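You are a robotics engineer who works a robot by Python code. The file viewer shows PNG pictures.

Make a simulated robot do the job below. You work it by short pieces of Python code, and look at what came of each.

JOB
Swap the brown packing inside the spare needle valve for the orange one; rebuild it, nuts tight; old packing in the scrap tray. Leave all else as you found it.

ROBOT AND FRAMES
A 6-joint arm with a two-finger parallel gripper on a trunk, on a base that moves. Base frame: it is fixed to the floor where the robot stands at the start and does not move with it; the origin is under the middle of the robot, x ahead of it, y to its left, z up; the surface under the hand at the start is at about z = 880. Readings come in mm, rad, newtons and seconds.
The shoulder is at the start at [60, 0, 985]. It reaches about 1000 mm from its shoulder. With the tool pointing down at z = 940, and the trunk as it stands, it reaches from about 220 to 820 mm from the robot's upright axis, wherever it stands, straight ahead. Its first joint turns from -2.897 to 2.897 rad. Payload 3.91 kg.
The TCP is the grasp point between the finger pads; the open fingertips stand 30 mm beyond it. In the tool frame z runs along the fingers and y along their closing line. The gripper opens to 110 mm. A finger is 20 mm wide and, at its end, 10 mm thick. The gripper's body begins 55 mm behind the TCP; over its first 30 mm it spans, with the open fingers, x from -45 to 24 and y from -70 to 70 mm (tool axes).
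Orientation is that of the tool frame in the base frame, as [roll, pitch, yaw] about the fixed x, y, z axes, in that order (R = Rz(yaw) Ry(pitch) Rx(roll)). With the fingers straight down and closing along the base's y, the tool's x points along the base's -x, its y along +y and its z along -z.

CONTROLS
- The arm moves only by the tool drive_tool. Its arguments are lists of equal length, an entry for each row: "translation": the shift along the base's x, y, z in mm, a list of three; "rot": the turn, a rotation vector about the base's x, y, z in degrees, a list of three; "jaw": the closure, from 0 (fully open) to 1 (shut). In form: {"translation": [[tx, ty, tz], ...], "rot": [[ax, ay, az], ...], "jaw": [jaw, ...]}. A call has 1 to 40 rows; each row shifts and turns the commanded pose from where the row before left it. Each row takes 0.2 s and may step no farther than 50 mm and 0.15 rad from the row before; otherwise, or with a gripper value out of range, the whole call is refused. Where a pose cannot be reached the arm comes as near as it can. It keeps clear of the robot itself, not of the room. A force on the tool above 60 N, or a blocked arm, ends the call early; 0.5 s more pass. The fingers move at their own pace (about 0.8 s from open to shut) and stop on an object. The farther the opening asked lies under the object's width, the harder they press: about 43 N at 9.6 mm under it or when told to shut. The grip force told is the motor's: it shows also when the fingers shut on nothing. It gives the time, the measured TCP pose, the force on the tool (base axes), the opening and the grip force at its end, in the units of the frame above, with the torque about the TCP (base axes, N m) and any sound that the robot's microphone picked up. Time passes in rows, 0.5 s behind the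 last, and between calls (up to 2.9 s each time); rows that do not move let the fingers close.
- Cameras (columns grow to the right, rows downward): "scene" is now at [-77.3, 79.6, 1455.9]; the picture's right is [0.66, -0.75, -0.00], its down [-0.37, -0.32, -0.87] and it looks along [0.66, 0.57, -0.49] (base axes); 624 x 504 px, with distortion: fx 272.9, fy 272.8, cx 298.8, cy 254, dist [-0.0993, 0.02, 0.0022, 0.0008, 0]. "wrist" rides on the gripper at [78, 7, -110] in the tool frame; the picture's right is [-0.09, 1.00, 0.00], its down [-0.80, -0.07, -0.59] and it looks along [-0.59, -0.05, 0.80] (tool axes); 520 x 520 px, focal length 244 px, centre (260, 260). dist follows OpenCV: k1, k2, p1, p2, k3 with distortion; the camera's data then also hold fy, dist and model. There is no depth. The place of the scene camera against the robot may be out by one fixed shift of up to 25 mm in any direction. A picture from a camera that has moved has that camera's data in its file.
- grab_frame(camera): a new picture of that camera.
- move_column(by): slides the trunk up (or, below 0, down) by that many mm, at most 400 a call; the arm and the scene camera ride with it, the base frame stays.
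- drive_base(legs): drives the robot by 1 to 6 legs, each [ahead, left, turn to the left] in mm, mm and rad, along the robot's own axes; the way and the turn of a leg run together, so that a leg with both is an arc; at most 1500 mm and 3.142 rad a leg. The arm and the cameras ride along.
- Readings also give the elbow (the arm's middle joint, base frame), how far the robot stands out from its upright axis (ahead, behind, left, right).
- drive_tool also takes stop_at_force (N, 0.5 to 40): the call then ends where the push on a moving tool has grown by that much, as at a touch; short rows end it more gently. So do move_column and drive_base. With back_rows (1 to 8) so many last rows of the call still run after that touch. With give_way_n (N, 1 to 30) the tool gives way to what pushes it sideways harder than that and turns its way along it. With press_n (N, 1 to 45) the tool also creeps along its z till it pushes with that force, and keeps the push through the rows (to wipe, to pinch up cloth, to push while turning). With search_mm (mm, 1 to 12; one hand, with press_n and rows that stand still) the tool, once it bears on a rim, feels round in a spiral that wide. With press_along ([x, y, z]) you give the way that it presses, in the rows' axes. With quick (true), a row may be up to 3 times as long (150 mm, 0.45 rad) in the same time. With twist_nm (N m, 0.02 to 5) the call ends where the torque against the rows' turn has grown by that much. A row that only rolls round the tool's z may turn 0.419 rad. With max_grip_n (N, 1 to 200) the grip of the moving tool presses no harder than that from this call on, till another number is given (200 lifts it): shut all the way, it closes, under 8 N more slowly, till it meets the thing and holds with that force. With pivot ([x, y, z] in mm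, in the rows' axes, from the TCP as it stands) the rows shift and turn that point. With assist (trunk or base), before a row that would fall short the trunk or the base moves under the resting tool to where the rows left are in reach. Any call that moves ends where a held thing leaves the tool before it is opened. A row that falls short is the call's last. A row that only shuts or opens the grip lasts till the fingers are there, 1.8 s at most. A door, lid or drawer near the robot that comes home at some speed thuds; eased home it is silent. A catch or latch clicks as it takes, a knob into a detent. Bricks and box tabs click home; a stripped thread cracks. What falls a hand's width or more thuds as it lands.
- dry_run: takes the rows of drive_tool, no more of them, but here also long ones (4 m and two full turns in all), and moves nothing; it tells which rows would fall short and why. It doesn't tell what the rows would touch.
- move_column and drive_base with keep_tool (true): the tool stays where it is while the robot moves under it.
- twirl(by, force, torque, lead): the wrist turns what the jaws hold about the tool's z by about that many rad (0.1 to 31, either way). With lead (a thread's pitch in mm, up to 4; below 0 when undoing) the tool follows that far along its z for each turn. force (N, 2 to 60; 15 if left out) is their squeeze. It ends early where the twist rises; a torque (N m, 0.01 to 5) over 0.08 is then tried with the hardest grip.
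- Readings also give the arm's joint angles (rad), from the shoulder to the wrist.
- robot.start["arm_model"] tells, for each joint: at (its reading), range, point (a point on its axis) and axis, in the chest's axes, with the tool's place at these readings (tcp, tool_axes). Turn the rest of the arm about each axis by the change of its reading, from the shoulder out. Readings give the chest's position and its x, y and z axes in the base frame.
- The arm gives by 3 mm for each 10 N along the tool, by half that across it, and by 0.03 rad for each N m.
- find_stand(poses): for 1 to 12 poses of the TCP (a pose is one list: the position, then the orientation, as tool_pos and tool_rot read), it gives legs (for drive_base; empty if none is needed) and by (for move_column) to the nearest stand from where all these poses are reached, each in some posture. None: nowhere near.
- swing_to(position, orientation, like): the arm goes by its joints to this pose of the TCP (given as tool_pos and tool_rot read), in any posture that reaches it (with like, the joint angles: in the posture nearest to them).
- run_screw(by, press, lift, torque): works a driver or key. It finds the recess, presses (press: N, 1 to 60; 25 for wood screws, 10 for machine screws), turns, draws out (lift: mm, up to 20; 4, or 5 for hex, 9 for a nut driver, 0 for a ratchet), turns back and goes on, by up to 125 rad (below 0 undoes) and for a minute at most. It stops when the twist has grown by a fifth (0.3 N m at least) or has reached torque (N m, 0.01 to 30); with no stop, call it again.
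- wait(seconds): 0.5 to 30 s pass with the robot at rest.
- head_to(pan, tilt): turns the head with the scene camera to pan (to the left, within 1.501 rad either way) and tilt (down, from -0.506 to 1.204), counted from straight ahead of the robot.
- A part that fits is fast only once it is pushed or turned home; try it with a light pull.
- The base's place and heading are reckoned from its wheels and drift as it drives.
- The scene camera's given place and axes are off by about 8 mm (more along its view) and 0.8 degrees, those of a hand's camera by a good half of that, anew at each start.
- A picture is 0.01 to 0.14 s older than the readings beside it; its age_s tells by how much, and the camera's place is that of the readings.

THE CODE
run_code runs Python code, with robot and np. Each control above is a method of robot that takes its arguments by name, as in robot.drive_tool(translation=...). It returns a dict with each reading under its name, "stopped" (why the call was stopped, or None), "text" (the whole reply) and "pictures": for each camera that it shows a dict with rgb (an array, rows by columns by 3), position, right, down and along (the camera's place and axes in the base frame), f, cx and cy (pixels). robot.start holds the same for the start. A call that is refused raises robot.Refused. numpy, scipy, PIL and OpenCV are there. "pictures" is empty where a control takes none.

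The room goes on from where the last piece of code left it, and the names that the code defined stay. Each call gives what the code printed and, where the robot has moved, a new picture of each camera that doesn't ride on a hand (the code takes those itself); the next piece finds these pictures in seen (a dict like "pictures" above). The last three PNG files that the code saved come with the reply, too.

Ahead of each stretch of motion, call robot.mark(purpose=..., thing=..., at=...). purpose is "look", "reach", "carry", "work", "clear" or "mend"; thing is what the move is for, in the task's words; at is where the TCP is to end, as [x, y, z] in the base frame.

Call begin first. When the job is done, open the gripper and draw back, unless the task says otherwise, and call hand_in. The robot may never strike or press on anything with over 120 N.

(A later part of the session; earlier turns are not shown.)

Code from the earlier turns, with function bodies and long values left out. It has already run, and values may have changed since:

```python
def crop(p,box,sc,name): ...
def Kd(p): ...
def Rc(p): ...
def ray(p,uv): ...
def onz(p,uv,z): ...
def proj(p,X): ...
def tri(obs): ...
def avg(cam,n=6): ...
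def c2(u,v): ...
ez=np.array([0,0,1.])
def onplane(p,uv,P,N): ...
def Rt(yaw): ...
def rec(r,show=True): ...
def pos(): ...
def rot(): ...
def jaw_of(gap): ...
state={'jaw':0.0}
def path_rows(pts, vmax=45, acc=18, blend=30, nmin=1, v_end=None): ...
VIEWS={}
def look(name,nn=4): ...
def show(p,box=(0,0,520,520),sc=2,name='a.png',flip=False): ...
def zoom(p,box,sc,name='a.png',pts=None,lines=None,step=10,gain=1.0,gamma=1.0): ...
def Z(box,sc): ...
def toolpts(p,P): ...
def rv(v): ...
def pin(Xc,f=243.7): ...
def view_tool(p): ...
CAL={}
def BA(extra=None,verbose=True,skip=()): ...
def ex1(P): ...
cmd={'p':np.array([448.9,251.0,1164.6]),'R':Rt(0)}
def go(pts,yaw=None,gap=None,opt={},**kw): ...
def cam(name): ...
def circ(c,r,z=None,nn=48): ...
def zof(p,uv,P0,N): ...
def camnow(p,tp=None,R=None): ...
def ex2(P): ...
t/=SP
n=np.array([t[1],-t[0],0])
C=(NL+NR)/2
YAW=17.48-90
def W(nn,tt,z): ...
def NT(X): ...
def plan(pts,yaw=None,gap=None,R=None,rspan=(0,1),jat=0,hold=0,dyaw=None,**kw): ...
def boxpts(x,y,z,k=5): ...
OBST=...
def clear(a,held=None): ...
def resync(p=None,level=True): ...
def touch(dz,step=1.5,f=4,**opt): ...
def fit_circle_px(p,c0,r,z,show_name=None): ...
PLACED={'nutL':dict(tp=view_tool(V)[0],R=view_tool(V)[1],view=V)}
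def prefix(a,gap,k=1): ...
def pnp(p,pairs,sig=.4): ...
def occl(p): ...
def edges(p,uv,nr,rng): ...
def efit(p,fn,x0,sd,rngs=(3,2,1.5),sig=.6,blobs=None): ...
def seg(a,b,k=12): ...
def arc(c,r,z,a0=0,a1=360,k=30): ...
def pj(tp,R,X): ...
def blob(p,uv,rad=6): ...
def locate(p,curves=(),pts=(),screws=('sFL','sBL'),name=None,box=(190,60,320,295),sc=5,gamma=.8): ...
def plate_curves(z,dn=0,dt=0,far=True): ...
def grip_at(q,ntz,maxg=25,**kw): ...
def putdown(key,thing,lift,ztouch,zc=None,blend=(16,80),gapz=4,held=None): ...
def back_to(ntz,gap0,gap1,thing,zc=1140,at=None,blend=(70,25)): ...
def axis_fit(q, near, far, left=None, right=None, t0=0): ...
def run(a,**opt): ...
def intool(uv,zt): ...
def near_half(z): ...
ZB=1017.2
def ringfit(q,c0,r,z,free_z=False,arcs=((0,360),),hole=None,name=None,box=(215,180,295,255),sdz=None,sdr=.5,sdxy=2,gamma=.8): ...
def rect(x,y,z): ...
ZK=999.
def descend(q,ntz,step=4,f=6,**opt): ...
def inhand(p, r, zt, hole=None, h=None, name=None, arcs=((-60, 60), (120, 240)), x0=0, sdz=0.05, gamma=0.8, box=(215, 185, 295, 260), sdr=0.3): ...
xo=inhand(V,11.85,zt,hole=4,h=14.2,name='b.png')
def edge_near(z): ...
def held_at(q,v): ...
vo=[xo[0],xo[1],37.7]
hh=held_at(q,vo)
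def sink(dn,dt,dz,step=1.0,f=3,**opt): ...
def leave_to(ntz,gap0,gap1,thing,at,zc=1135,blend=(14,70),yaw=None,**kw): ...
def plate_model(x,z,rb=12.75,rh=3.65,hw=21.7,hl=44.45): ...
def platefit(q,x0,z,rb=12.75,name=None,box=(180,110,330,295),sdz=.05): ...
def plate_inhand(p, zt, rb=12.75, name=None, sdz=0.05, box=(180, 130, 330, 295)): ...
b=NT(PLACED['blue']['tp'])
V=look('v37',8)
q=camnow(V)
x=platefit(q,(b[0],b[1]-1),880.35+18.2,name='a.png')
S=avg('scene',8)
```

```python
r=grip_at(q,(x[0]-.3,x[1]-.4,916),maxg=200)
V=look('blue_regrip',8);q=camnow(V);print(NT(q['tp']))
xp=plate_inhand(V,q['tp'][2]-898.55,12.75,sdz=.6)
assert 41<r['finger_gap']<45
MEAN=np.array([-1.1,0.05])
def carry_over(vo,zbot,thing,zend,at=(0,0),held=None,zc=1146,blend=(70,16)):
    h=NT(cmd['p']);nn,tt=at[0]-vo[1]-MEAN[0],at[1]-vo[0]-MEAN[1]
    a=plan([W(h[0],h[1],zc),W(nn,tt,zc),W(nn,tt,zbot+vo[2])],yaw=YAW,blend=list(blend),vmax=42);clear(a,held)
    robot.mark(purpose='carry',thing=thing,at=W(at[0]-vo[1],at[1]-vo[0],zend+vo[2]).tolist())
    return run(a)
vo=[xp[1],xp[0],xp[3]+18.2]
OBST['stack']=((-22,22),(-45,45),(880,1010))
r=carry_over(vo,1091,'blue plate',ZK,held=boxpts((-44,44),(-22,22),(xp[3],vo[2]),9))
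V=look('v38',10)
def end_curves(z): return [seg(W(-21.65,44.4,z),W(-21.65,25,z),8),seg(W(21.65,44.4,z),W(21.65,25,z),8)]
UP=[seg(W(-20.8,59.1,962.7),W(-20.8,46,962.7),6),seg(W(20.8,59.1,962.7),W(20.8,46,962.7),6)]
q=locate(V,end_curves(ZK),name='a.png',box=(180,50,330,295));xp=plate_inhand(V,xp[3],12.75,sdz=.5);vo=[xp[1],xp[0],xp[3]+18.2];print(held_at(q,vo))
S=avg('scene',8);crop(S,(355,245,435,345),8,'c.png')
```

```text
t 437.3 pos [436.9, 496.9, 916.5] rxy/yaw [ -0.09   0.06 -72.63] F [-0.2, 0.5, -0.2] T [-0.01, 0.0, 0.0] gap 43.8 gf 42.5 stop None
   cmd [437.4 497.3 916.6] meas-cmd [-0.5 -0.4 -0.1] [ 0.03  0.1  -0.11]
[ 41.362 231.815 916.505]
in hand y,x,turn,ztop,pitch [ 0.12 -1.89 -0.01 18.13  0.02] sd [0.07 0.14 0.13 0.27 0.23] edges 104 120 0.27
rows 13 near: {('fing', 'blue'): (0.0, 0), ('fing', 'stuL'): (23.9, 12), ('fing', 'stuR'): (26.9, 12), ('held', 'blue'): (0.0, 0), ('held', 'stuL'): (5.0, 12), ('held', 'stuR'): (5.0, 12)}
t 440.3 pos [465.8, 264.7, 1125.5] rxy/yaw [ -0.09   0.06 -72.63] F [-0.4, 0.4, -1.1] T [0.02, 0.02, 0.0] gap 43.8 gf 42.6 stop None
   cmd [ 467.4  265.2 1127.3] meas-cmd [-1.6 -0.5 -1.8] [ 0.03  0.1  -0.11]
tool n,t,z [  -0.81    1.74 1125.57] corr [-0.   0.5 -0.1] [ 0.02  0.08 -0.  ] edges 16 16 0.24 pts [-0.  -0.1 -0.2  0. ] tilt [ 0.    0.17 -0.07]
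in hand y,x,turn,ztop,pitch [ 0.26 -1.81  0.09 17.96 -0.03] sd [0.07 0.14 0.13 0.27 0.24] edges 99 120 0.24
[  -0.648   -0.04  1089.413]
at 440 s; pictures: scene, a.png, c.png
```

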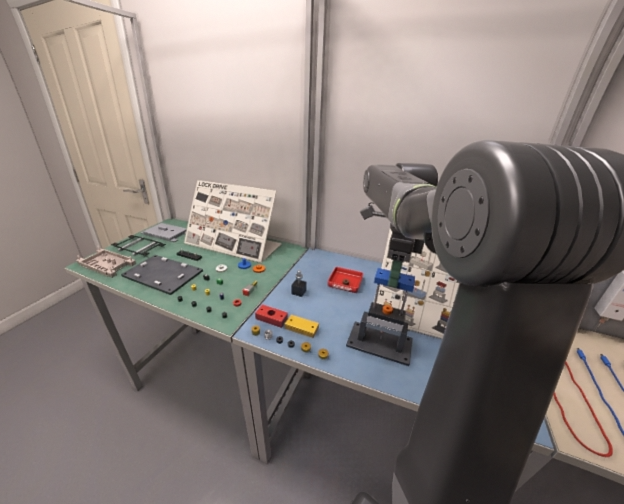

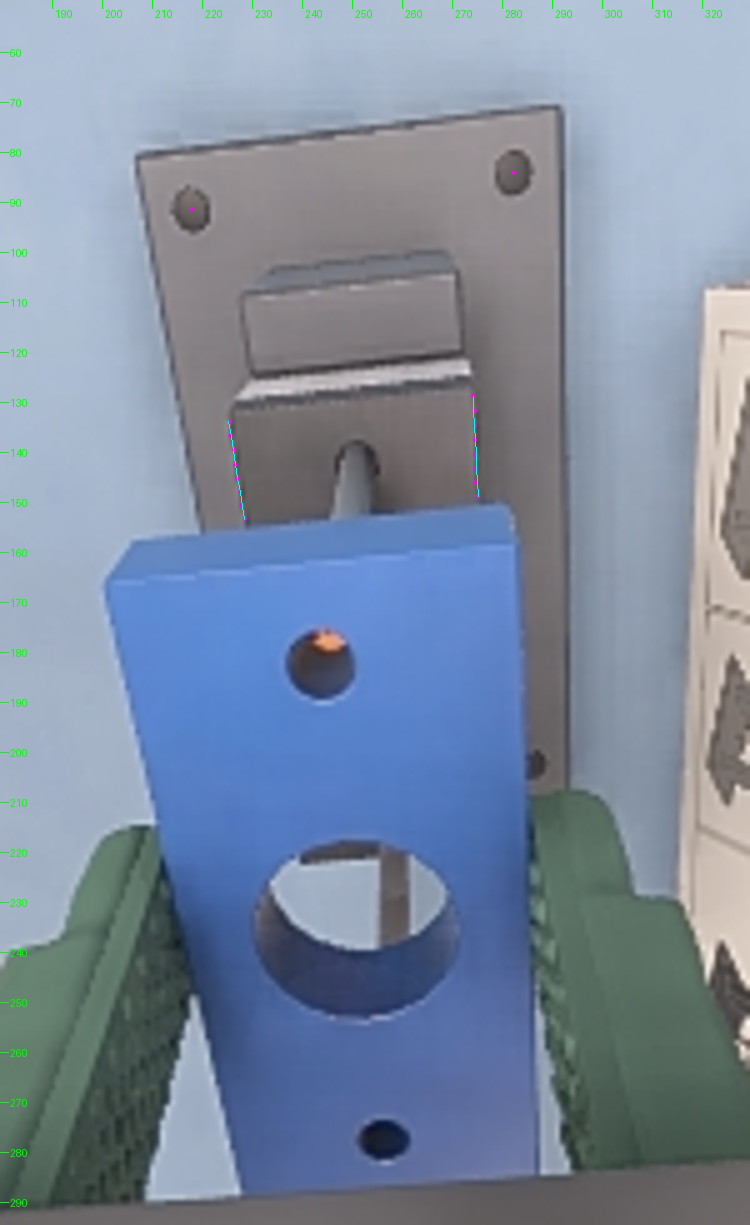

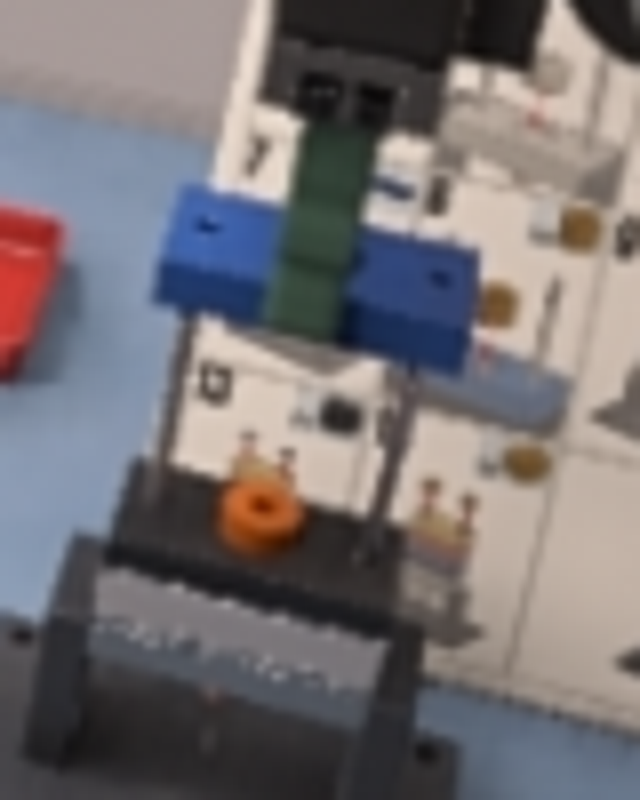

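```python
def slide(dn,dt,segs,f=6,**opt):
    rows=[]
    for dz,step in segs:
        N=int(np.ceil(abs(dz)/step));rows+=[[0,0,dz/N] for i in range(N)]
    d=n*dn+t*dt;rows[0][0]=d[0];rows[0][1]=d[1];N=len(rows)
    r=robot.drive_tool(translation=rows,rot=[[0,0,0]]*N,jaw=[state['jaw']]*N,stop_at_force=f,**opt);rec(r)
    cmd['p']=cmd['p']+d
    if r['stopped']:
        p=look('tmp',1);tp,R=view_tool(p);cmd['p'][2]=tp[2]-0.3*max(r['contact_force'][2],0);print('   rows',N,'at',NT(tp).round(1))
    else: cmd['p'][2]+=sum(s[0] for s in segs)
    return r
r=slide(0.45,0.1,[(-10,1.5),(-66,5),(-21,1.5)])
V=look('v39',10)
q=locate(V,[],name='a.png',box=(180,50,330,295));print(held_at(q,vo))
```

```text
t 443.1 pos [467.4, 265.4, 1108.6] rxy/yaw [ -0.09   0.11 -72.51] F [-2.8, -0.9, -0.5] T [-0.07, 0.06, 0.0] gap 43.8 gf 42.4 stop stopped in row 11: the force on the tool changed by as much as was asked; the commanded pose now lies on the row's line, as far along as the tool got
   rows 35 at [   1.     1.6 1108.2]
tool n,t,z [   0.52    1.63 1107.93] corr [-0.4 -0.1 -0.2] [-0.02  0.04  0.02] edges 0 0 0 pts [ 0.1 -0.  -0.2  0. ] tilt [ 0.02  0.08 -0.  ]
[   0.736   -0.151 1071.774]
at 443 s; pictures: scene, a.png
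```

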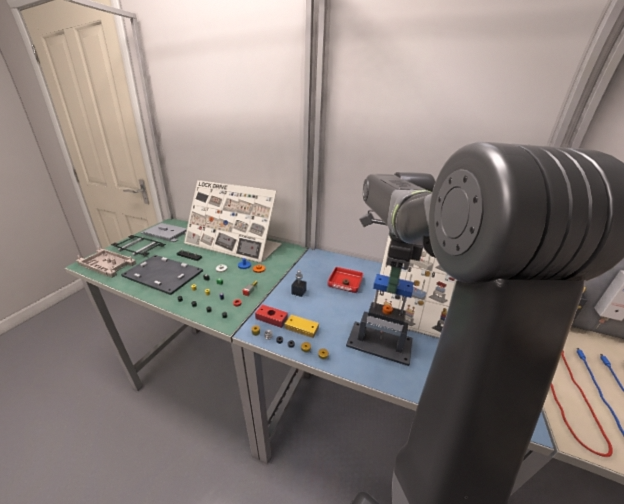

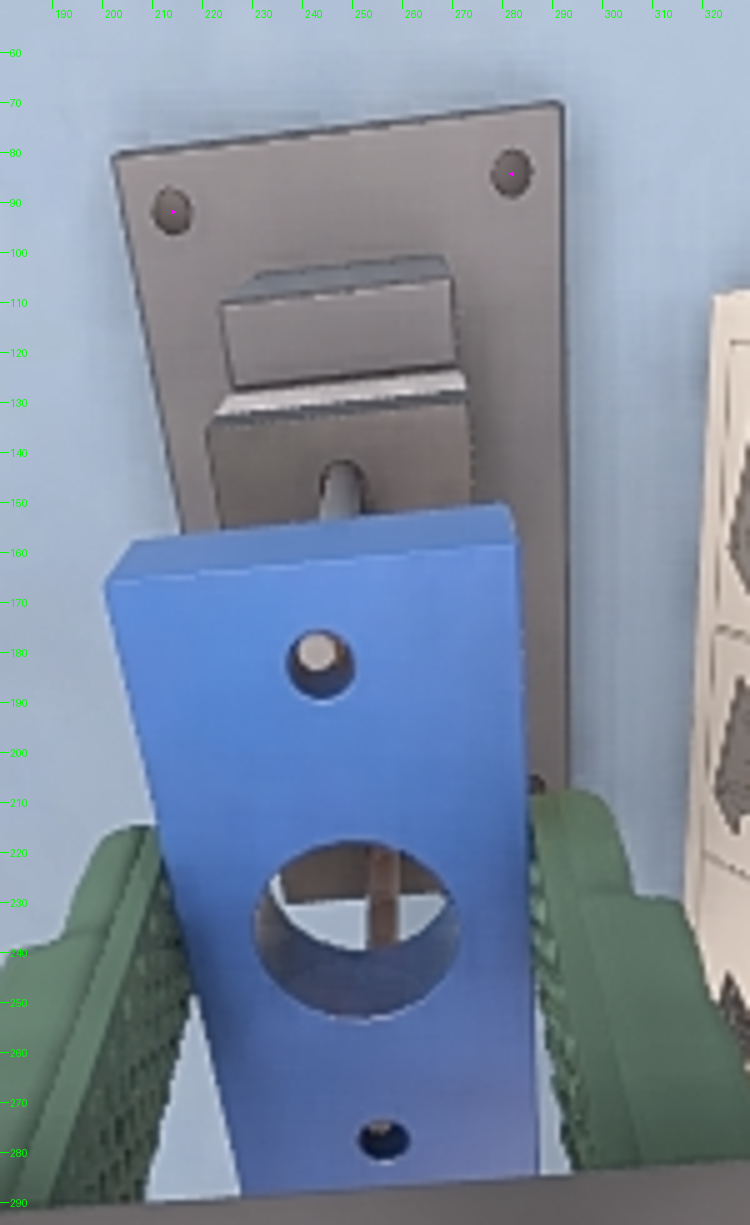

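```python
r=slide(-1.1,0.15,[(-58,5),(-21,1.5)],f=10)
V=look('v40',10)
q=locate(V,[],name='a.png',box=(180,50,330,295));print(held_at(q,vo))
```

```text
t 444.1 pos [467.3, 265.3, 1108.6] rxy/yaw [  0.02   0.11 -72.63] F [-0.2, 1.5, -0.4] T [0.07, 0.03, 0.01] gap 43.8 gf 42.6 stop stopped in row 3: the force on the tool changed by as much as was asked; the commanded pose now lies on the row's line, as far along as the tool got
   rows 26 at [   0.9    1.5 1108.2]
tool n,t,z [   0.44    1.61 1107.88] corr [-0.4 -0.  -0.3] [-0.01  0.04  0.01] edges 0 0 0 pts [ 0.2 -0.  -0.2  0. ] tilt [ 0.06 -0.02 -0.1 ]
[   0.726   -0.168 1071.719]
at 444 s; pictures: scene, a.png
```

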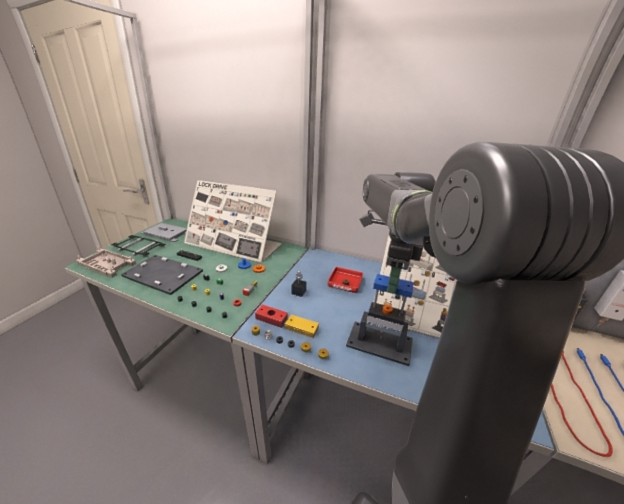

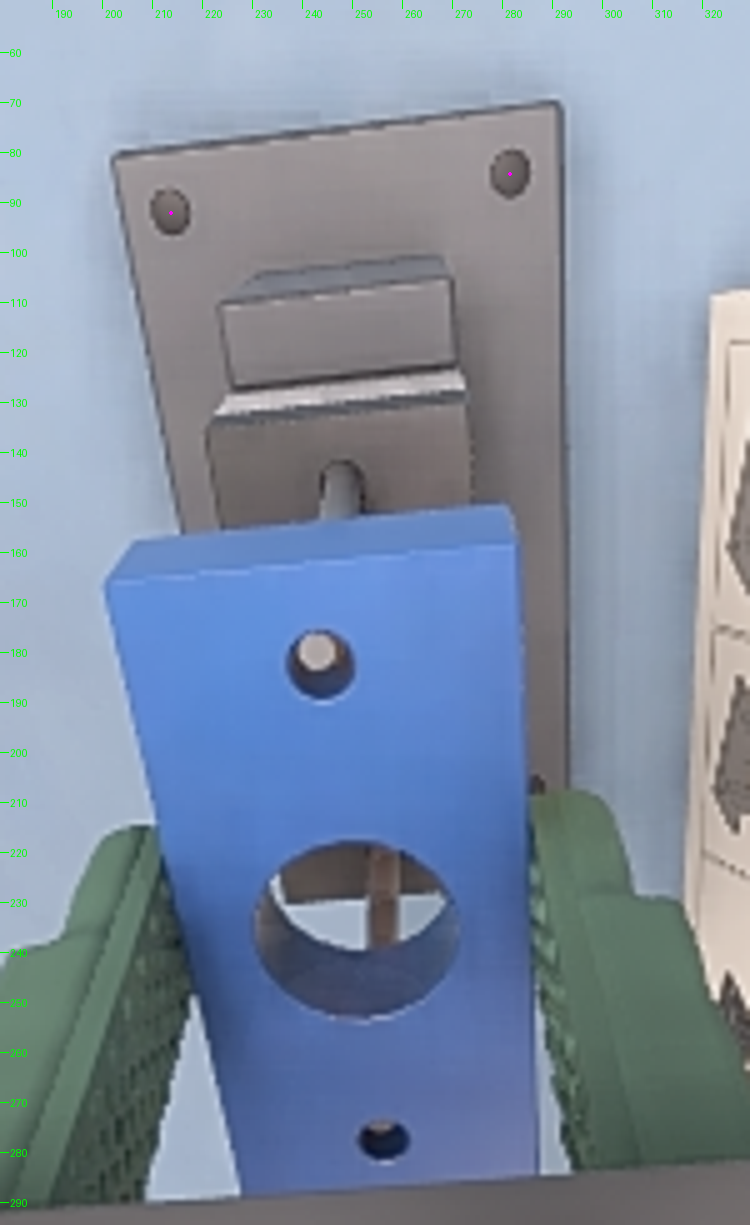

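```python
robot.mark(purpose='mend',thing='blue plate',at=W(-vo[1],-vo[0],1109.5).tolist())
r=go([cmd['p']-0.5*n+ez*1.5],acc=5)
V=look('v41',10)
q=locate(V,[]);print(held_at(q,vo))
zoom(V,(225,165,265,200),20,'a.png',step=5)
```

```text
t 444.6 pos [467.2, 264.2, 1107.7] rxy/yaw [  0.02   0.11 -72.63] F [0.7, 1.4, -0.9] T [0.03, -0.01, 0.0] gap 43.8 gf 42.5 stop None
   cmd [ 466.2  265.1 1109.7] meas-cmd [ 1.  -0.9 -2. ] [ 0.12  0.01 -0.11]
tool n,t,z [  -0.65    1.16 1107.7 ] corr [-0.9 -0.4 -0.1] [-0.04  0.1   0.03] edges 0 0 0 pts [ 0.  -0.  -0.2  0. ] tilt [ 0.06  0.07 -0.09]
[  -0.414   -0.601 1071.537]
at 445 s; pictures: scene, a.png
```

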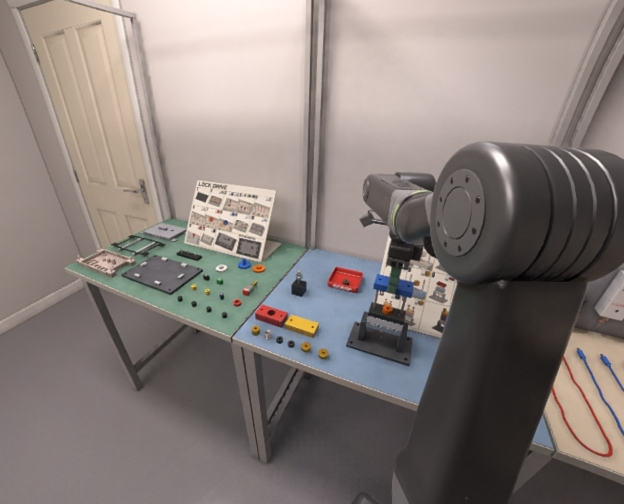

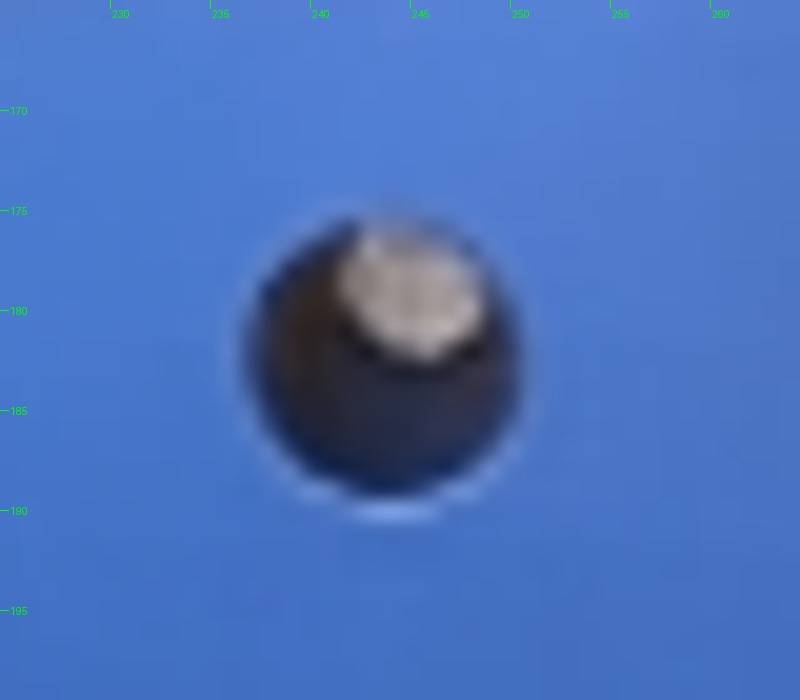

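```python
robot.mark(purpose='carry',thing='blue plate',at=W(-vo[1],-vo[0],ZK+vo[2]).tolist())
r=go([cmd['p']+0.35*n+0.55*t],acc=5)
V=look('v42',4);q=locate(V,[]);hh=held_at(q,vo);print(hh)
r=slide(0,0,[(-4,1.3),(-54,5),(-21,1.5)],f=10)
V=look('v43',10)
q=locate(V,[],name='a.png',box=(180,50,330,295));print(held_at(q,vo))
```

```text
t 444.9 pos [467.2, 264.3, 1107.6] rxy/yaw [  0.02   0.11 -72.63] F [-0.5, 0.5, -0.9] T [0.01, 0.02, -0.01] gap 43.8 gf 42.9 stop None
   cmd [ 466.4  265.8 1109.7] meas-cmd [ 0.8 -1.5 -2.1] [ 0.12  0.01 -0.11]
tool n,t,z [  -0.63    1.22 1107.61] corr [-1.  -0.5 -0.1] [-0.05  0.1   0.03] edges 0 0 0 pts [-0.  -0.  -0.1  0. ] tilt [ 0.04  0.09 -0.1 ]
[  -0.417   -0.551 1071.454]
t 451.4 pos [468.3, 264.5, 1035.3] rxy/yaw [ -0.32   0.23 -72.57] F [-0.5, 0.1, 0.0] T [0.04, 0.02, 0.02] gap 43.8 gf 42.8 stop stopped in row 29: the force on the tool changed by as much as was asked; the commanded pose now lies on the row's line, as far along as the tool got
   rows 29 at [   1.     1.5 1035.6]
tool n,t,z [   0.44    1.58 1035.16] corr [-0.5 -0.1 -0.4] [-0.02  0.03 -0.01] edges 0 0 0 pts [ 0.1 -0.1 -0.2  0.1] tilt [ 0.03  0.37 -0.04]
[  0.487  -0.139 998.997]
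at 451 s; pictures: scene, a.png
```

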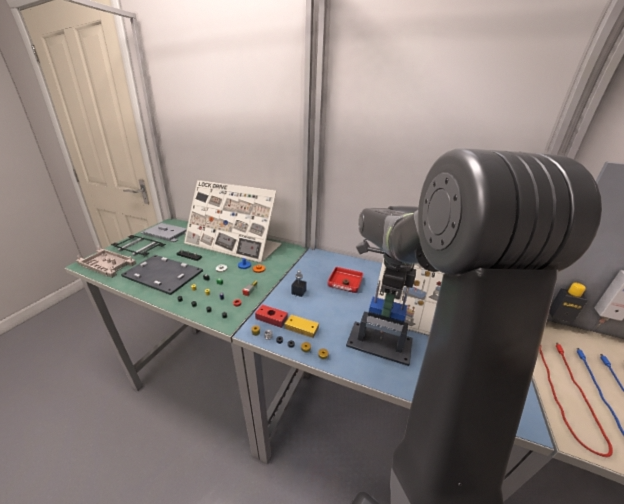

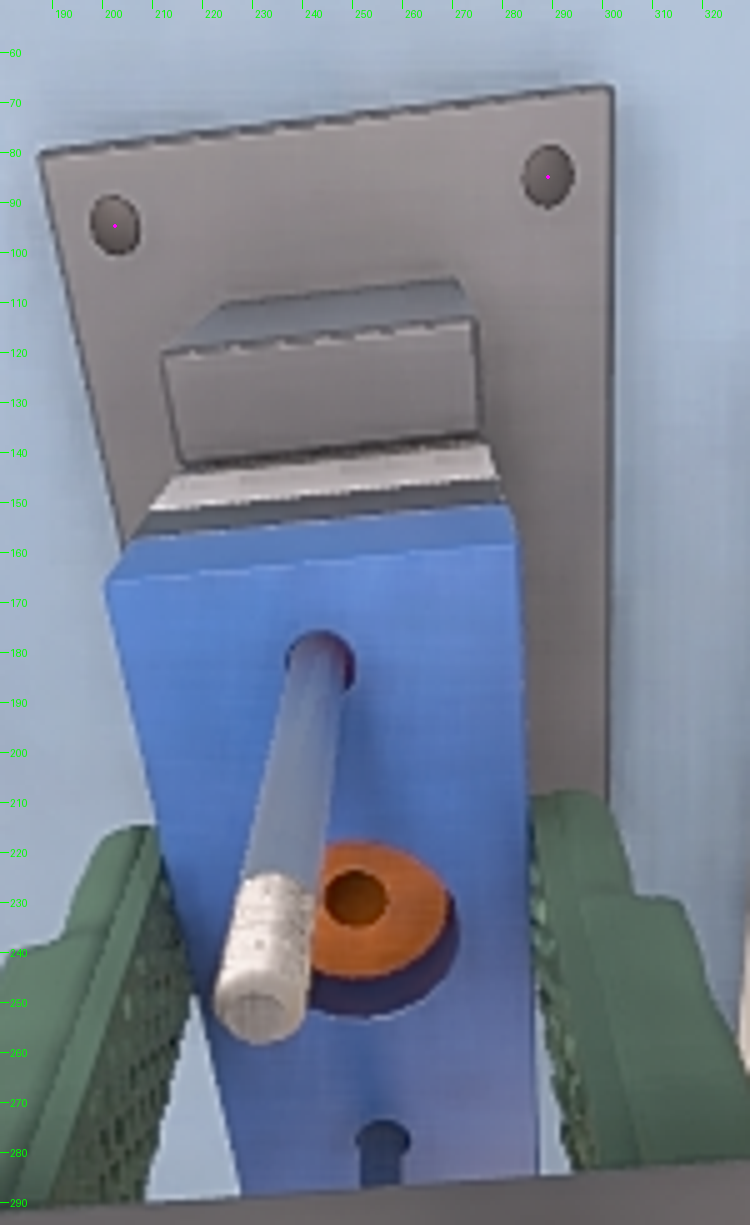

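```python
BLUE=held_at(q,vo)
OBST['stack']=((-22,22),(-45,45),(880,1018));del OBST['blue']
b=NT(PLACED['brass']['tp'])
r=leave_to((b[0]+1,b[1]+1,937),54,35,'brass gland',(b[0],b[1],920.3))
V=look('v44',8);q=camnow(V);print(NT(q['tp']))
x=ringfit(q,(b[0],b[1]),11.85,898.6,hole=4,name='a.png',sdr=.3)
```

```text
rows 17 near: {('body', 'stuL'): (6.2, 0), ('body', 'stuR'): (7.2, 0), ('fing', 'stac'): (4.8, 0), ('fing', 'red'): (15.6, 16), ('fing', 'stuL'): (22.1, 4)}
t 456.1 pos [267.4, 551.7, 936.5] rxy/yaw [  0.03   0.29 -72.74] F [0.5, 0.1, -0.5] T [0.01, 0.01, -0.02] gap 35.2 gf 0.0 stop None
   cmd [266.1 551.5 937. ] meas-cmd [ 1.3  0.2 -0.5] [ 0.28  0.05 -0.22]
[-104.318  335.578  935.713]
ring n,t,z,r,hole [-106.45  335.66  898.6    11.8     4.11] edges 56 56 0.26
at 456 s; pictures: scene, a.png
```

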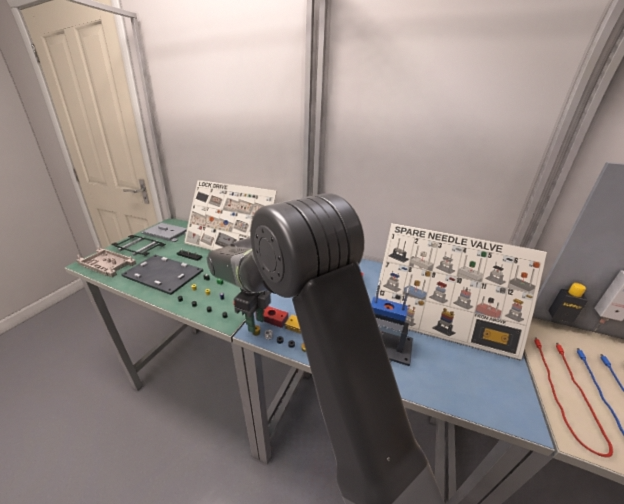

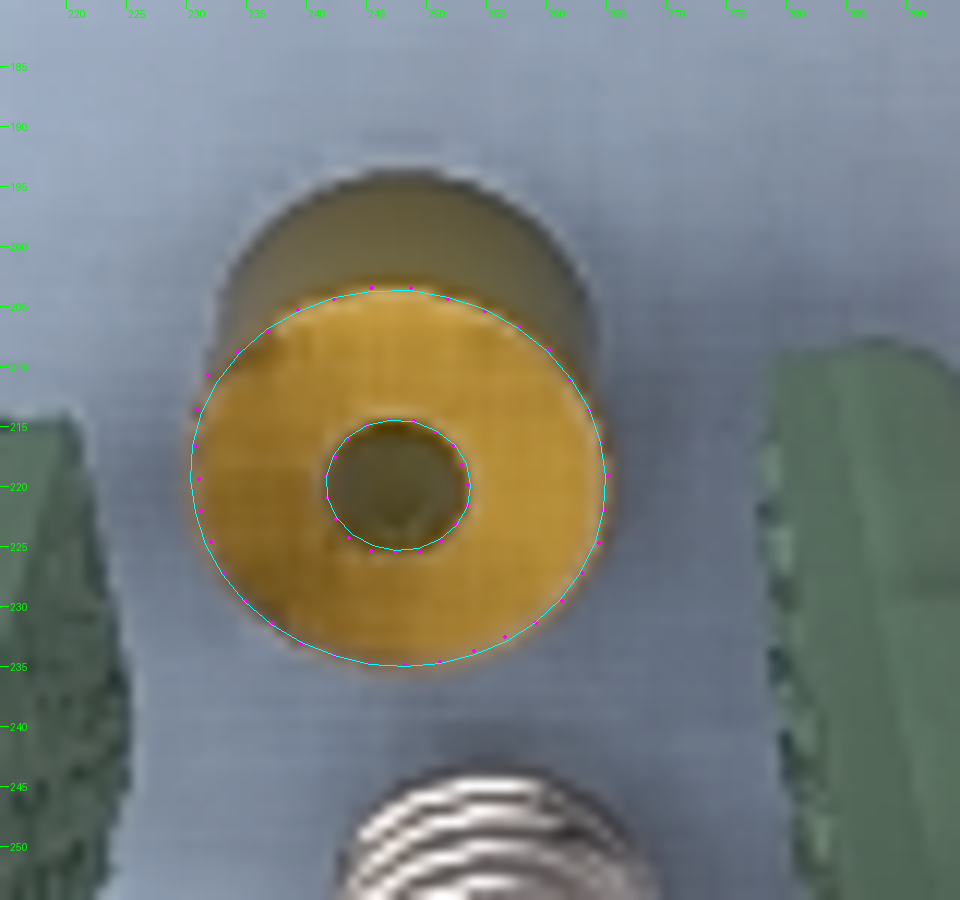

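```python
cmd['R']=rv(np.radians([.15,.1,-.1]))@cmd['R']
r=grip_at(q,(x[0]+.2,x[1],920.3),maxg=25,yaw=YAW)
V=look('brass_regrip',8);q=camnow(V);print(NT(q['tp']))
xo=inhand(V,11.85,q['tp'][2]-898.6,hole=4,h=18.2,name='b.png')
assert 21<r['finger_gap']<25
vo=[xo[0],xo[1],xo[2]+18.2]
MEAN=np.array([-.6,-.4])
r=carry_over(vo,ZB+5,'brass gland',1009.5,at=(0.3,0),held=boxpts((-12,12),(-12,12),(21,40),5),blend=(70,26))
V=look('v45',10)
def plate_loc(V,z,c,**kw):
    return locate(V,[seg(W(c[0]-21.65,c[1]+44.4,z),W(c[0]-21.65,c[1]+14,z)),seg(W(c[0]+21.65,c[1]+44.4,z),W(c[0]+21.65,c[1]+14,z)),seg(W(c[0]-21.65,c[1]-44.5,z),W(c[0]+21.65,c[1]-44.5,z)),seg(W(c[0]-21.65,c[1]+44.45,z),W(c[0]+21.65,c[1]+44.45,z))],**kw)
q=plate_loc(V,ZB,BLUE,name='a.png',box=(180,50,330,295));print(held_at(q,vo),'bore',BLUE)
zoom(V,(215,180,295,255),12,'c.png',step=5,gamma=.6,lines=[proj(q,circ(W(BLUE[0],BLUE[1],0),12.75,ZB))])
```

```text
t 458.8 pos [263.9, 550.1, 919.0] rxy/yaw [  0.09  -0.06 -72.63] F [-0.5, -0.3, 0.0] T [0.01, -0.02, 0.01] gap 23.2 gf 22.7 stop None
   cmd [264.2 551.  921.6] meas-cmd [-0.3 -0.9 -2.6] [-0.03 -0.1  -0.11]
[-107.591  334.405  919.581]
in hand x,y,ztop,r,hole,h [ 1.04  0.27 20.98 11.86  4.08 17.67] edges 64 64 0.23
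rows 18 near: {('fing', 'stac'): (13.4, 17), ('fing', 'red'): (22.0, 0), ('fing', 'stuL'): (21.8, 15), ('fing', 'stuR'): (22.2, 15), ('held', 'stac'): (3.4, 17), ('held', 'stuL'): (15.5, 14), ('held', 'stuR'): (18.2, 17)}
t 462.9 pos [467.2, 261.9, 1058.9] rxy/yaw [  0.09   0.06 -72.63] F [-0.2, 0.2, -0.8] T [-0.01, 0.03, 0.01] gap 23.2 gf 23.3 stop None
   cmd [ 467.8  262.8 1061.4] meas-cmd [-0.6 -0.9 -2.5] [ 0.08 -0.07 -0.11]
tool n,t,z [   0.1    -1.03 1058.33] corr [ 0.7  0.7 -0.6] [-0.03  0.26 -0.  ] edges 44 48 0.21 pts [-0.1 -0.1 -0.1  0.1] tilt [ 0.03  0.16 -0.13]
[   0.266    0.066 1019.154] bore [  0.487  -0.139 998.997]
at 463 s; pictures: scene, b.png, a.png, c.png
```

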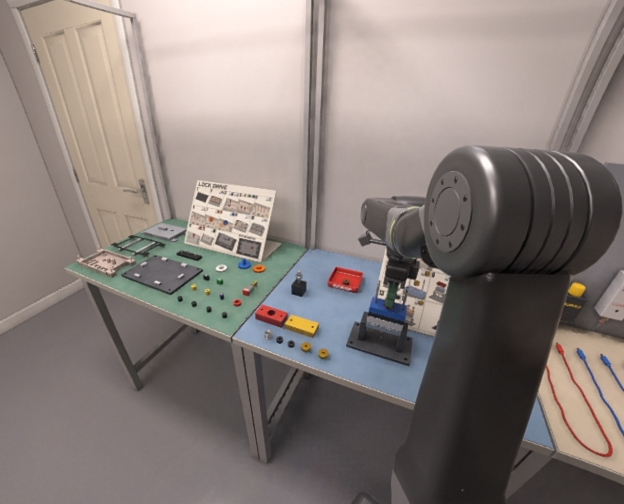

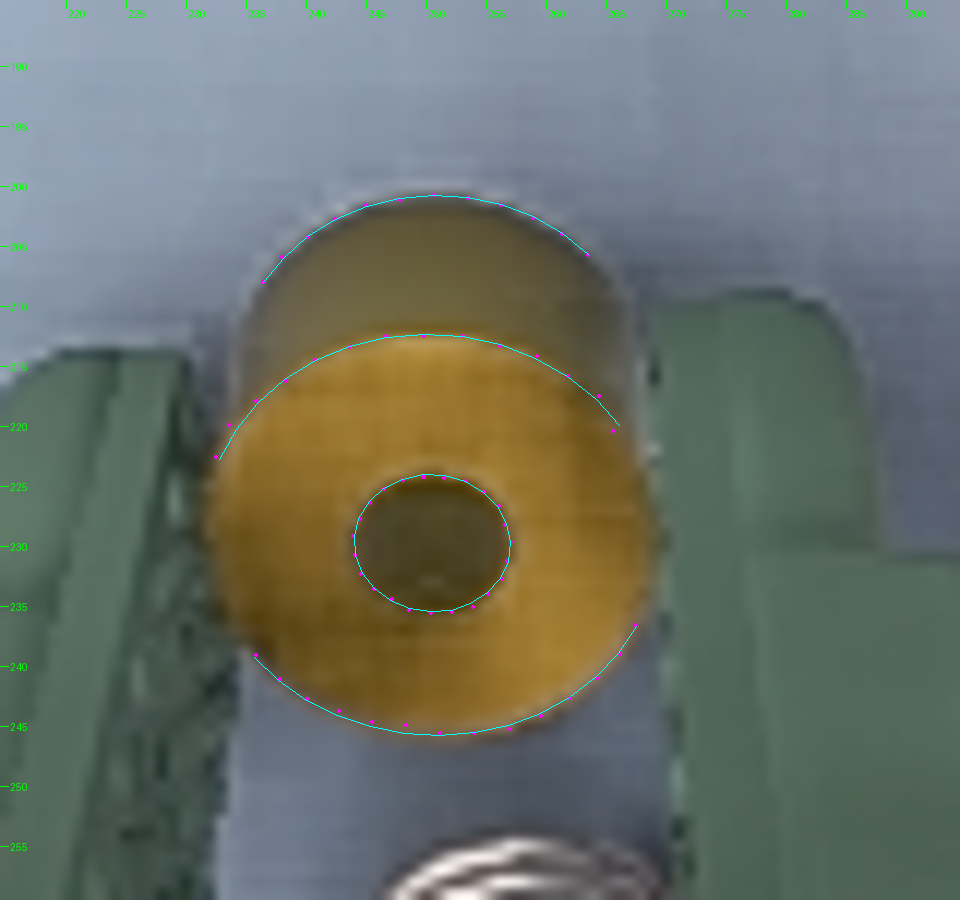

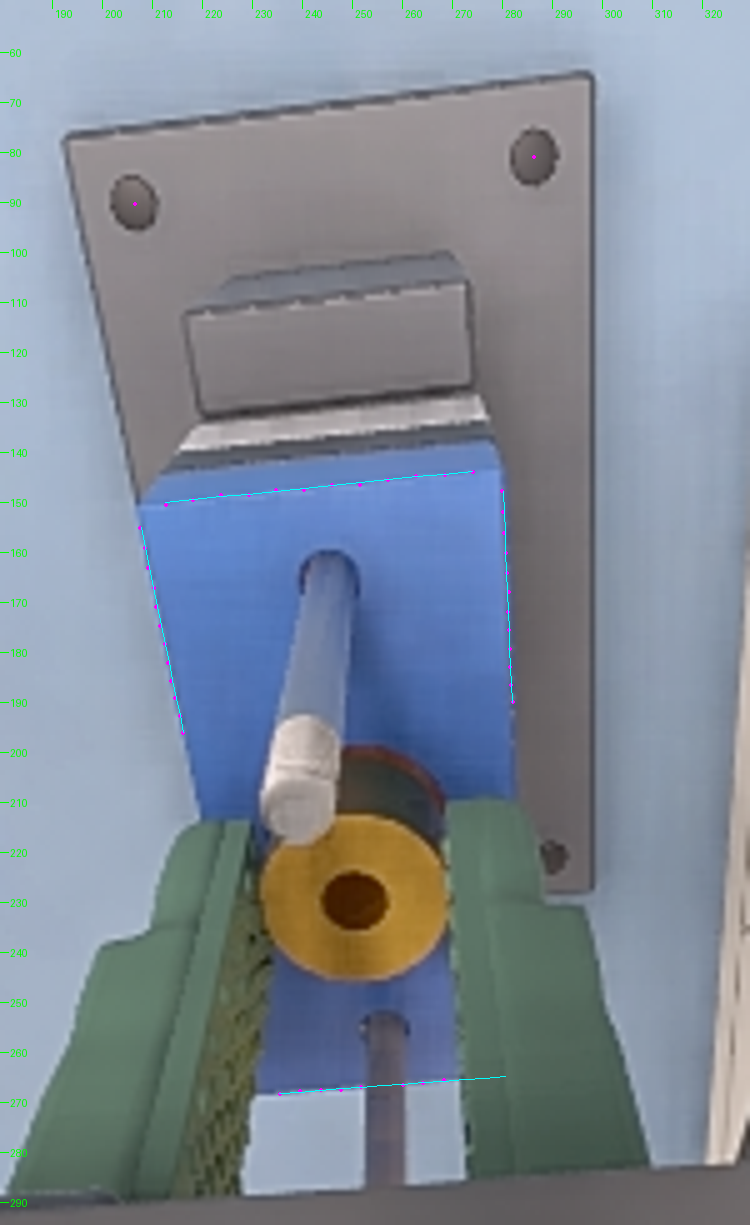

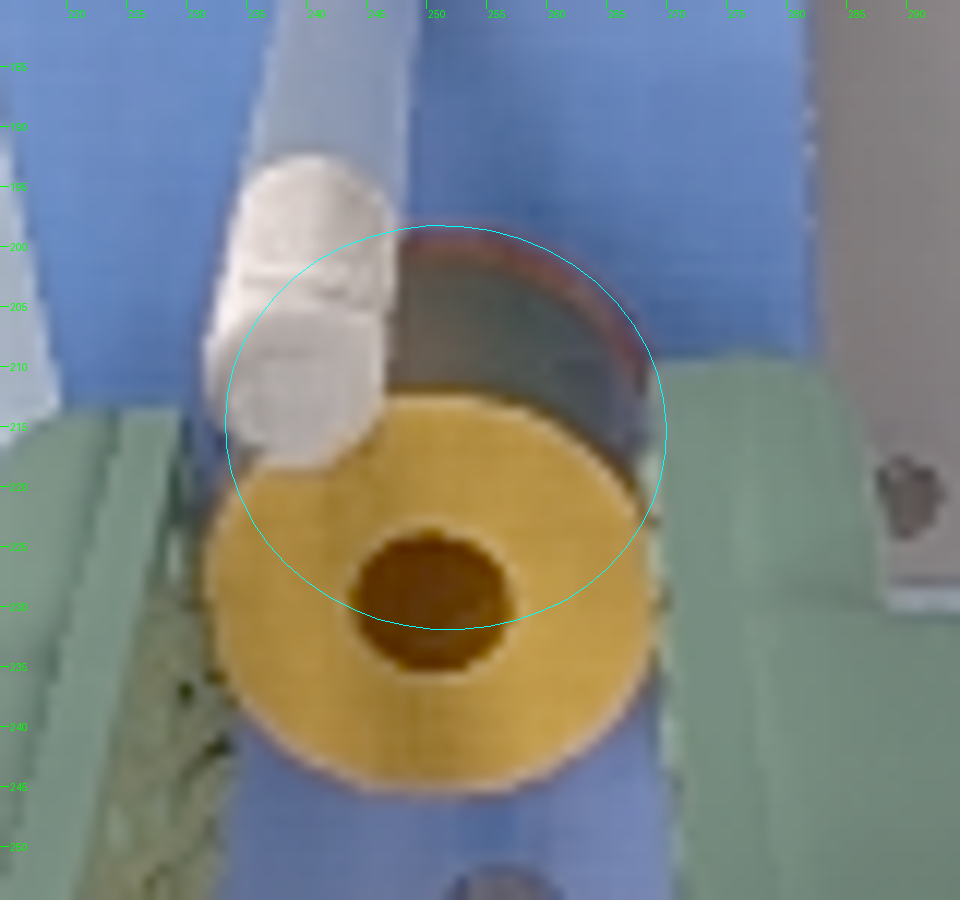

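```python
r=slide(0,0,[(-4,1.0),(-11,1.4)],f=4)
V=look('v46',10)
q=plate_loc(V,ZB,BLUE);print(held_at(q,vo))
zoom(V,(215,180,295,255),12,'c.png',step=5,gamma=.6,lines=[proj(q,circ(W(BLUE[0],BLUE[1],0),12.75,ZB))])
```

```text
t 464.7 pos [468.0, 261.3, 1055.9] rxy/yaw [  0.09   0.06 -72.63] F [0.3, 0.6, -0.6] T [-0.04, -0.01, 0.01] gap 23.2 gf 22.7 stop stopped in row 6: the force on the tool changed by as much as was asked; the commanded pose now lies on the row's line, as far along as the tool got
   rows 12 at [   0.9   -2.2 1056.1]
tool n,t,z [   1.51   -0.9  1055.74] corr [ 0.2  1.4 -0.3] [-0.02  0.3  -0.  ] edges 44 48 0.21 pts [-0.  -0.1 -0.2  0.1] tilt [ 0.04  0.19 -0.16]
[   1.662    0.212 1016.56 ]
at 465 s; pictures: scene, c.png
```

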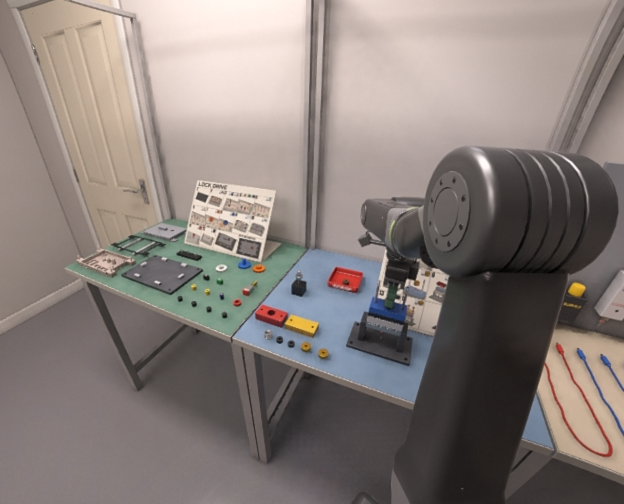

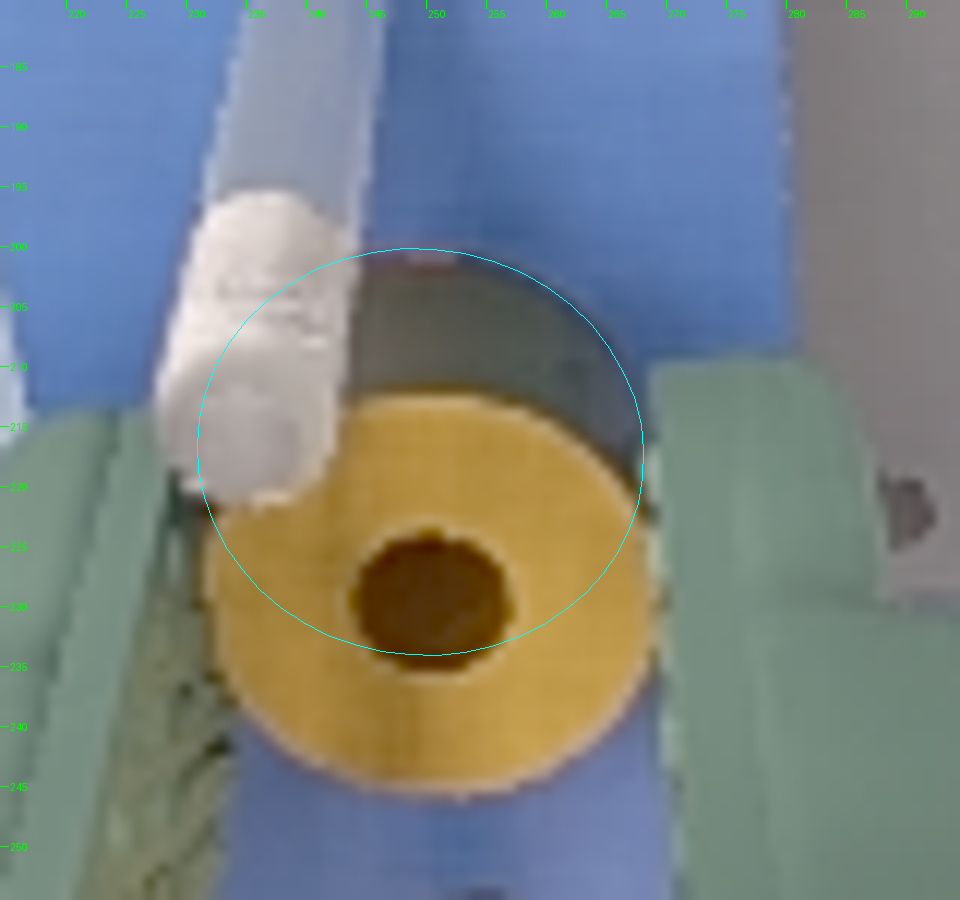

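```python
def nudge_down(dn,dt,segs,f=4,up=0.3):
    rows=[(n*dn+t*dt+ez*up).tolist(),[0,0,0]]
    for dz,step in segs:
        N=int(np.ceil(abs(dz)/step));rows+=[[0,0,dz/N] for i in range(N)]
    N=len(rows)
    r=robot.drive_tool(translation=rows,rot=[[0,0,0]]*N,jaw=[state['jaw']]*N,stop_at_force=f);rec(r)
    cmd['p']=cmd['p']+n*dn+t*dt
    if r['stopped']:
        p=look('tmp',1);tp,R=view_tool(p);cmd['p'][2]=tp[2]-0.3*max(r['contact_force'][2],0);print('   rows',N,'at',NT(tp).round(1))
    else: cmd['p'][2]+=sum(s[0] for s in segs)+up
    return r
r=nudge_down(-1.1,-0.3,[(-3,1.0),(-10,1.4)],f=5)
V=look('v47',10)
q=plate_loc(V,ZB,BLUE);print(held_at(q,vo))
zoom(V,(215,180,295,255),12,'c.png',step=5,gamma=.6,lines=[proj(q,circ(W(BLUE[0],BLUE[1],0),12.75,ZB))])
```

```text
t 468.0 pos [468.9, 262.3, 1048.4] rxy/yaw [  0.09   0.17 -72.69] F [-0.5, -0.3, -1.1] T [0.02, 0.0, 0.03] gap 23.2 gf 23.3 stop stopped in row 13: the force on the tool changed by as much as was asked; the commanded pose now lies on the row's line, as far along as the tool got
   rows 13 at [   0.8   -1.1 1048.3]
tool n,t,z [   0.57   -1.08 1047.88] corr [-0.2 -0.  -0.4] [-0.04  0.11  0.05] edges 44 48 0.17 pts [-0.   0.  -0.2 -0. ] tilt [ 0.09  0.07 -0.11]
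[   0.804    0.04  1008.701]
at 468 s; pictures: scene, c.png
```

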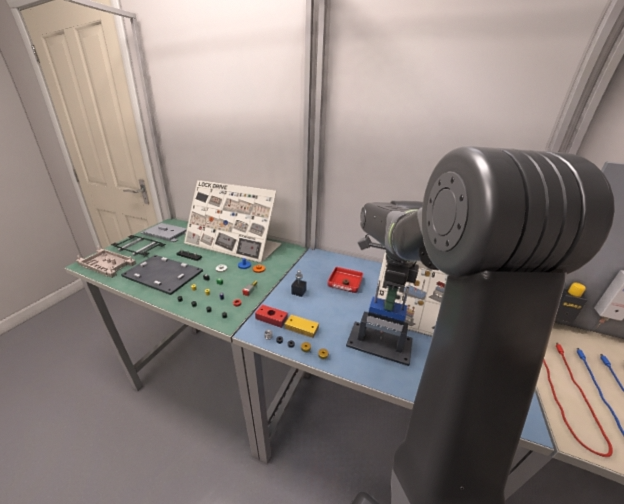

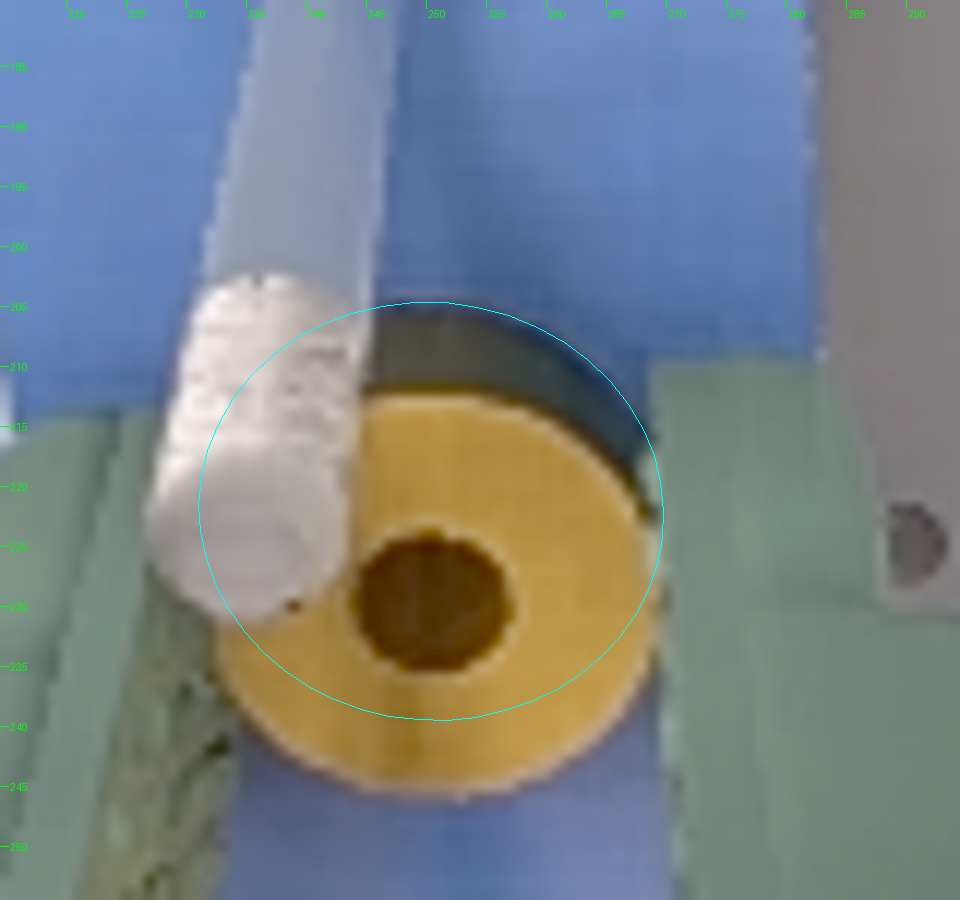

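```python
OBST['stack']=((-22,22),(-45,45),(880,1028));del OBST['red']
b=NT(PLACED['red']['tp'])
r=leave_to((b[0],b[1]+1,945),33,54,'red plate',(b[0],b[1],917.5))
V=look('v48',8);q=camnow(V);print(NT(q['tp']))
x=platefit(q,(b[0],b[1]+.7),880.35+25.6,name='a.png')
```

```text
rows 16 near: {('body', 'stuL'): (18.9, 0), ('body', 'stuR'): (17.4, 0), ('fing', 'stac'): (0.0, 0), ('fing', 'stuL'): (20.0, 4), ('fing', 'stuR'): (23.8, 2)}
t 472.0 pos [334.9, 560.2, 943.5] rxy/yaw [  0.03  -0.11 -72.74] F [0.6, 0.3, 0.0] T [0.02, -0.01, -0.01] gap 54.2 gf 0.1 stop None
   cmd [334.3 559.4 945. ] meas-cmd [ 0.6  0.8 -1.5] [-0.1  -0.07 -0.22]
[-37.559 322.855 943.512]
plate n,t,yaw,z [-36.58 321.48  -0.06 905.99] edges 119 120 0.33
at 472 s; pictures: scene, a.png
```

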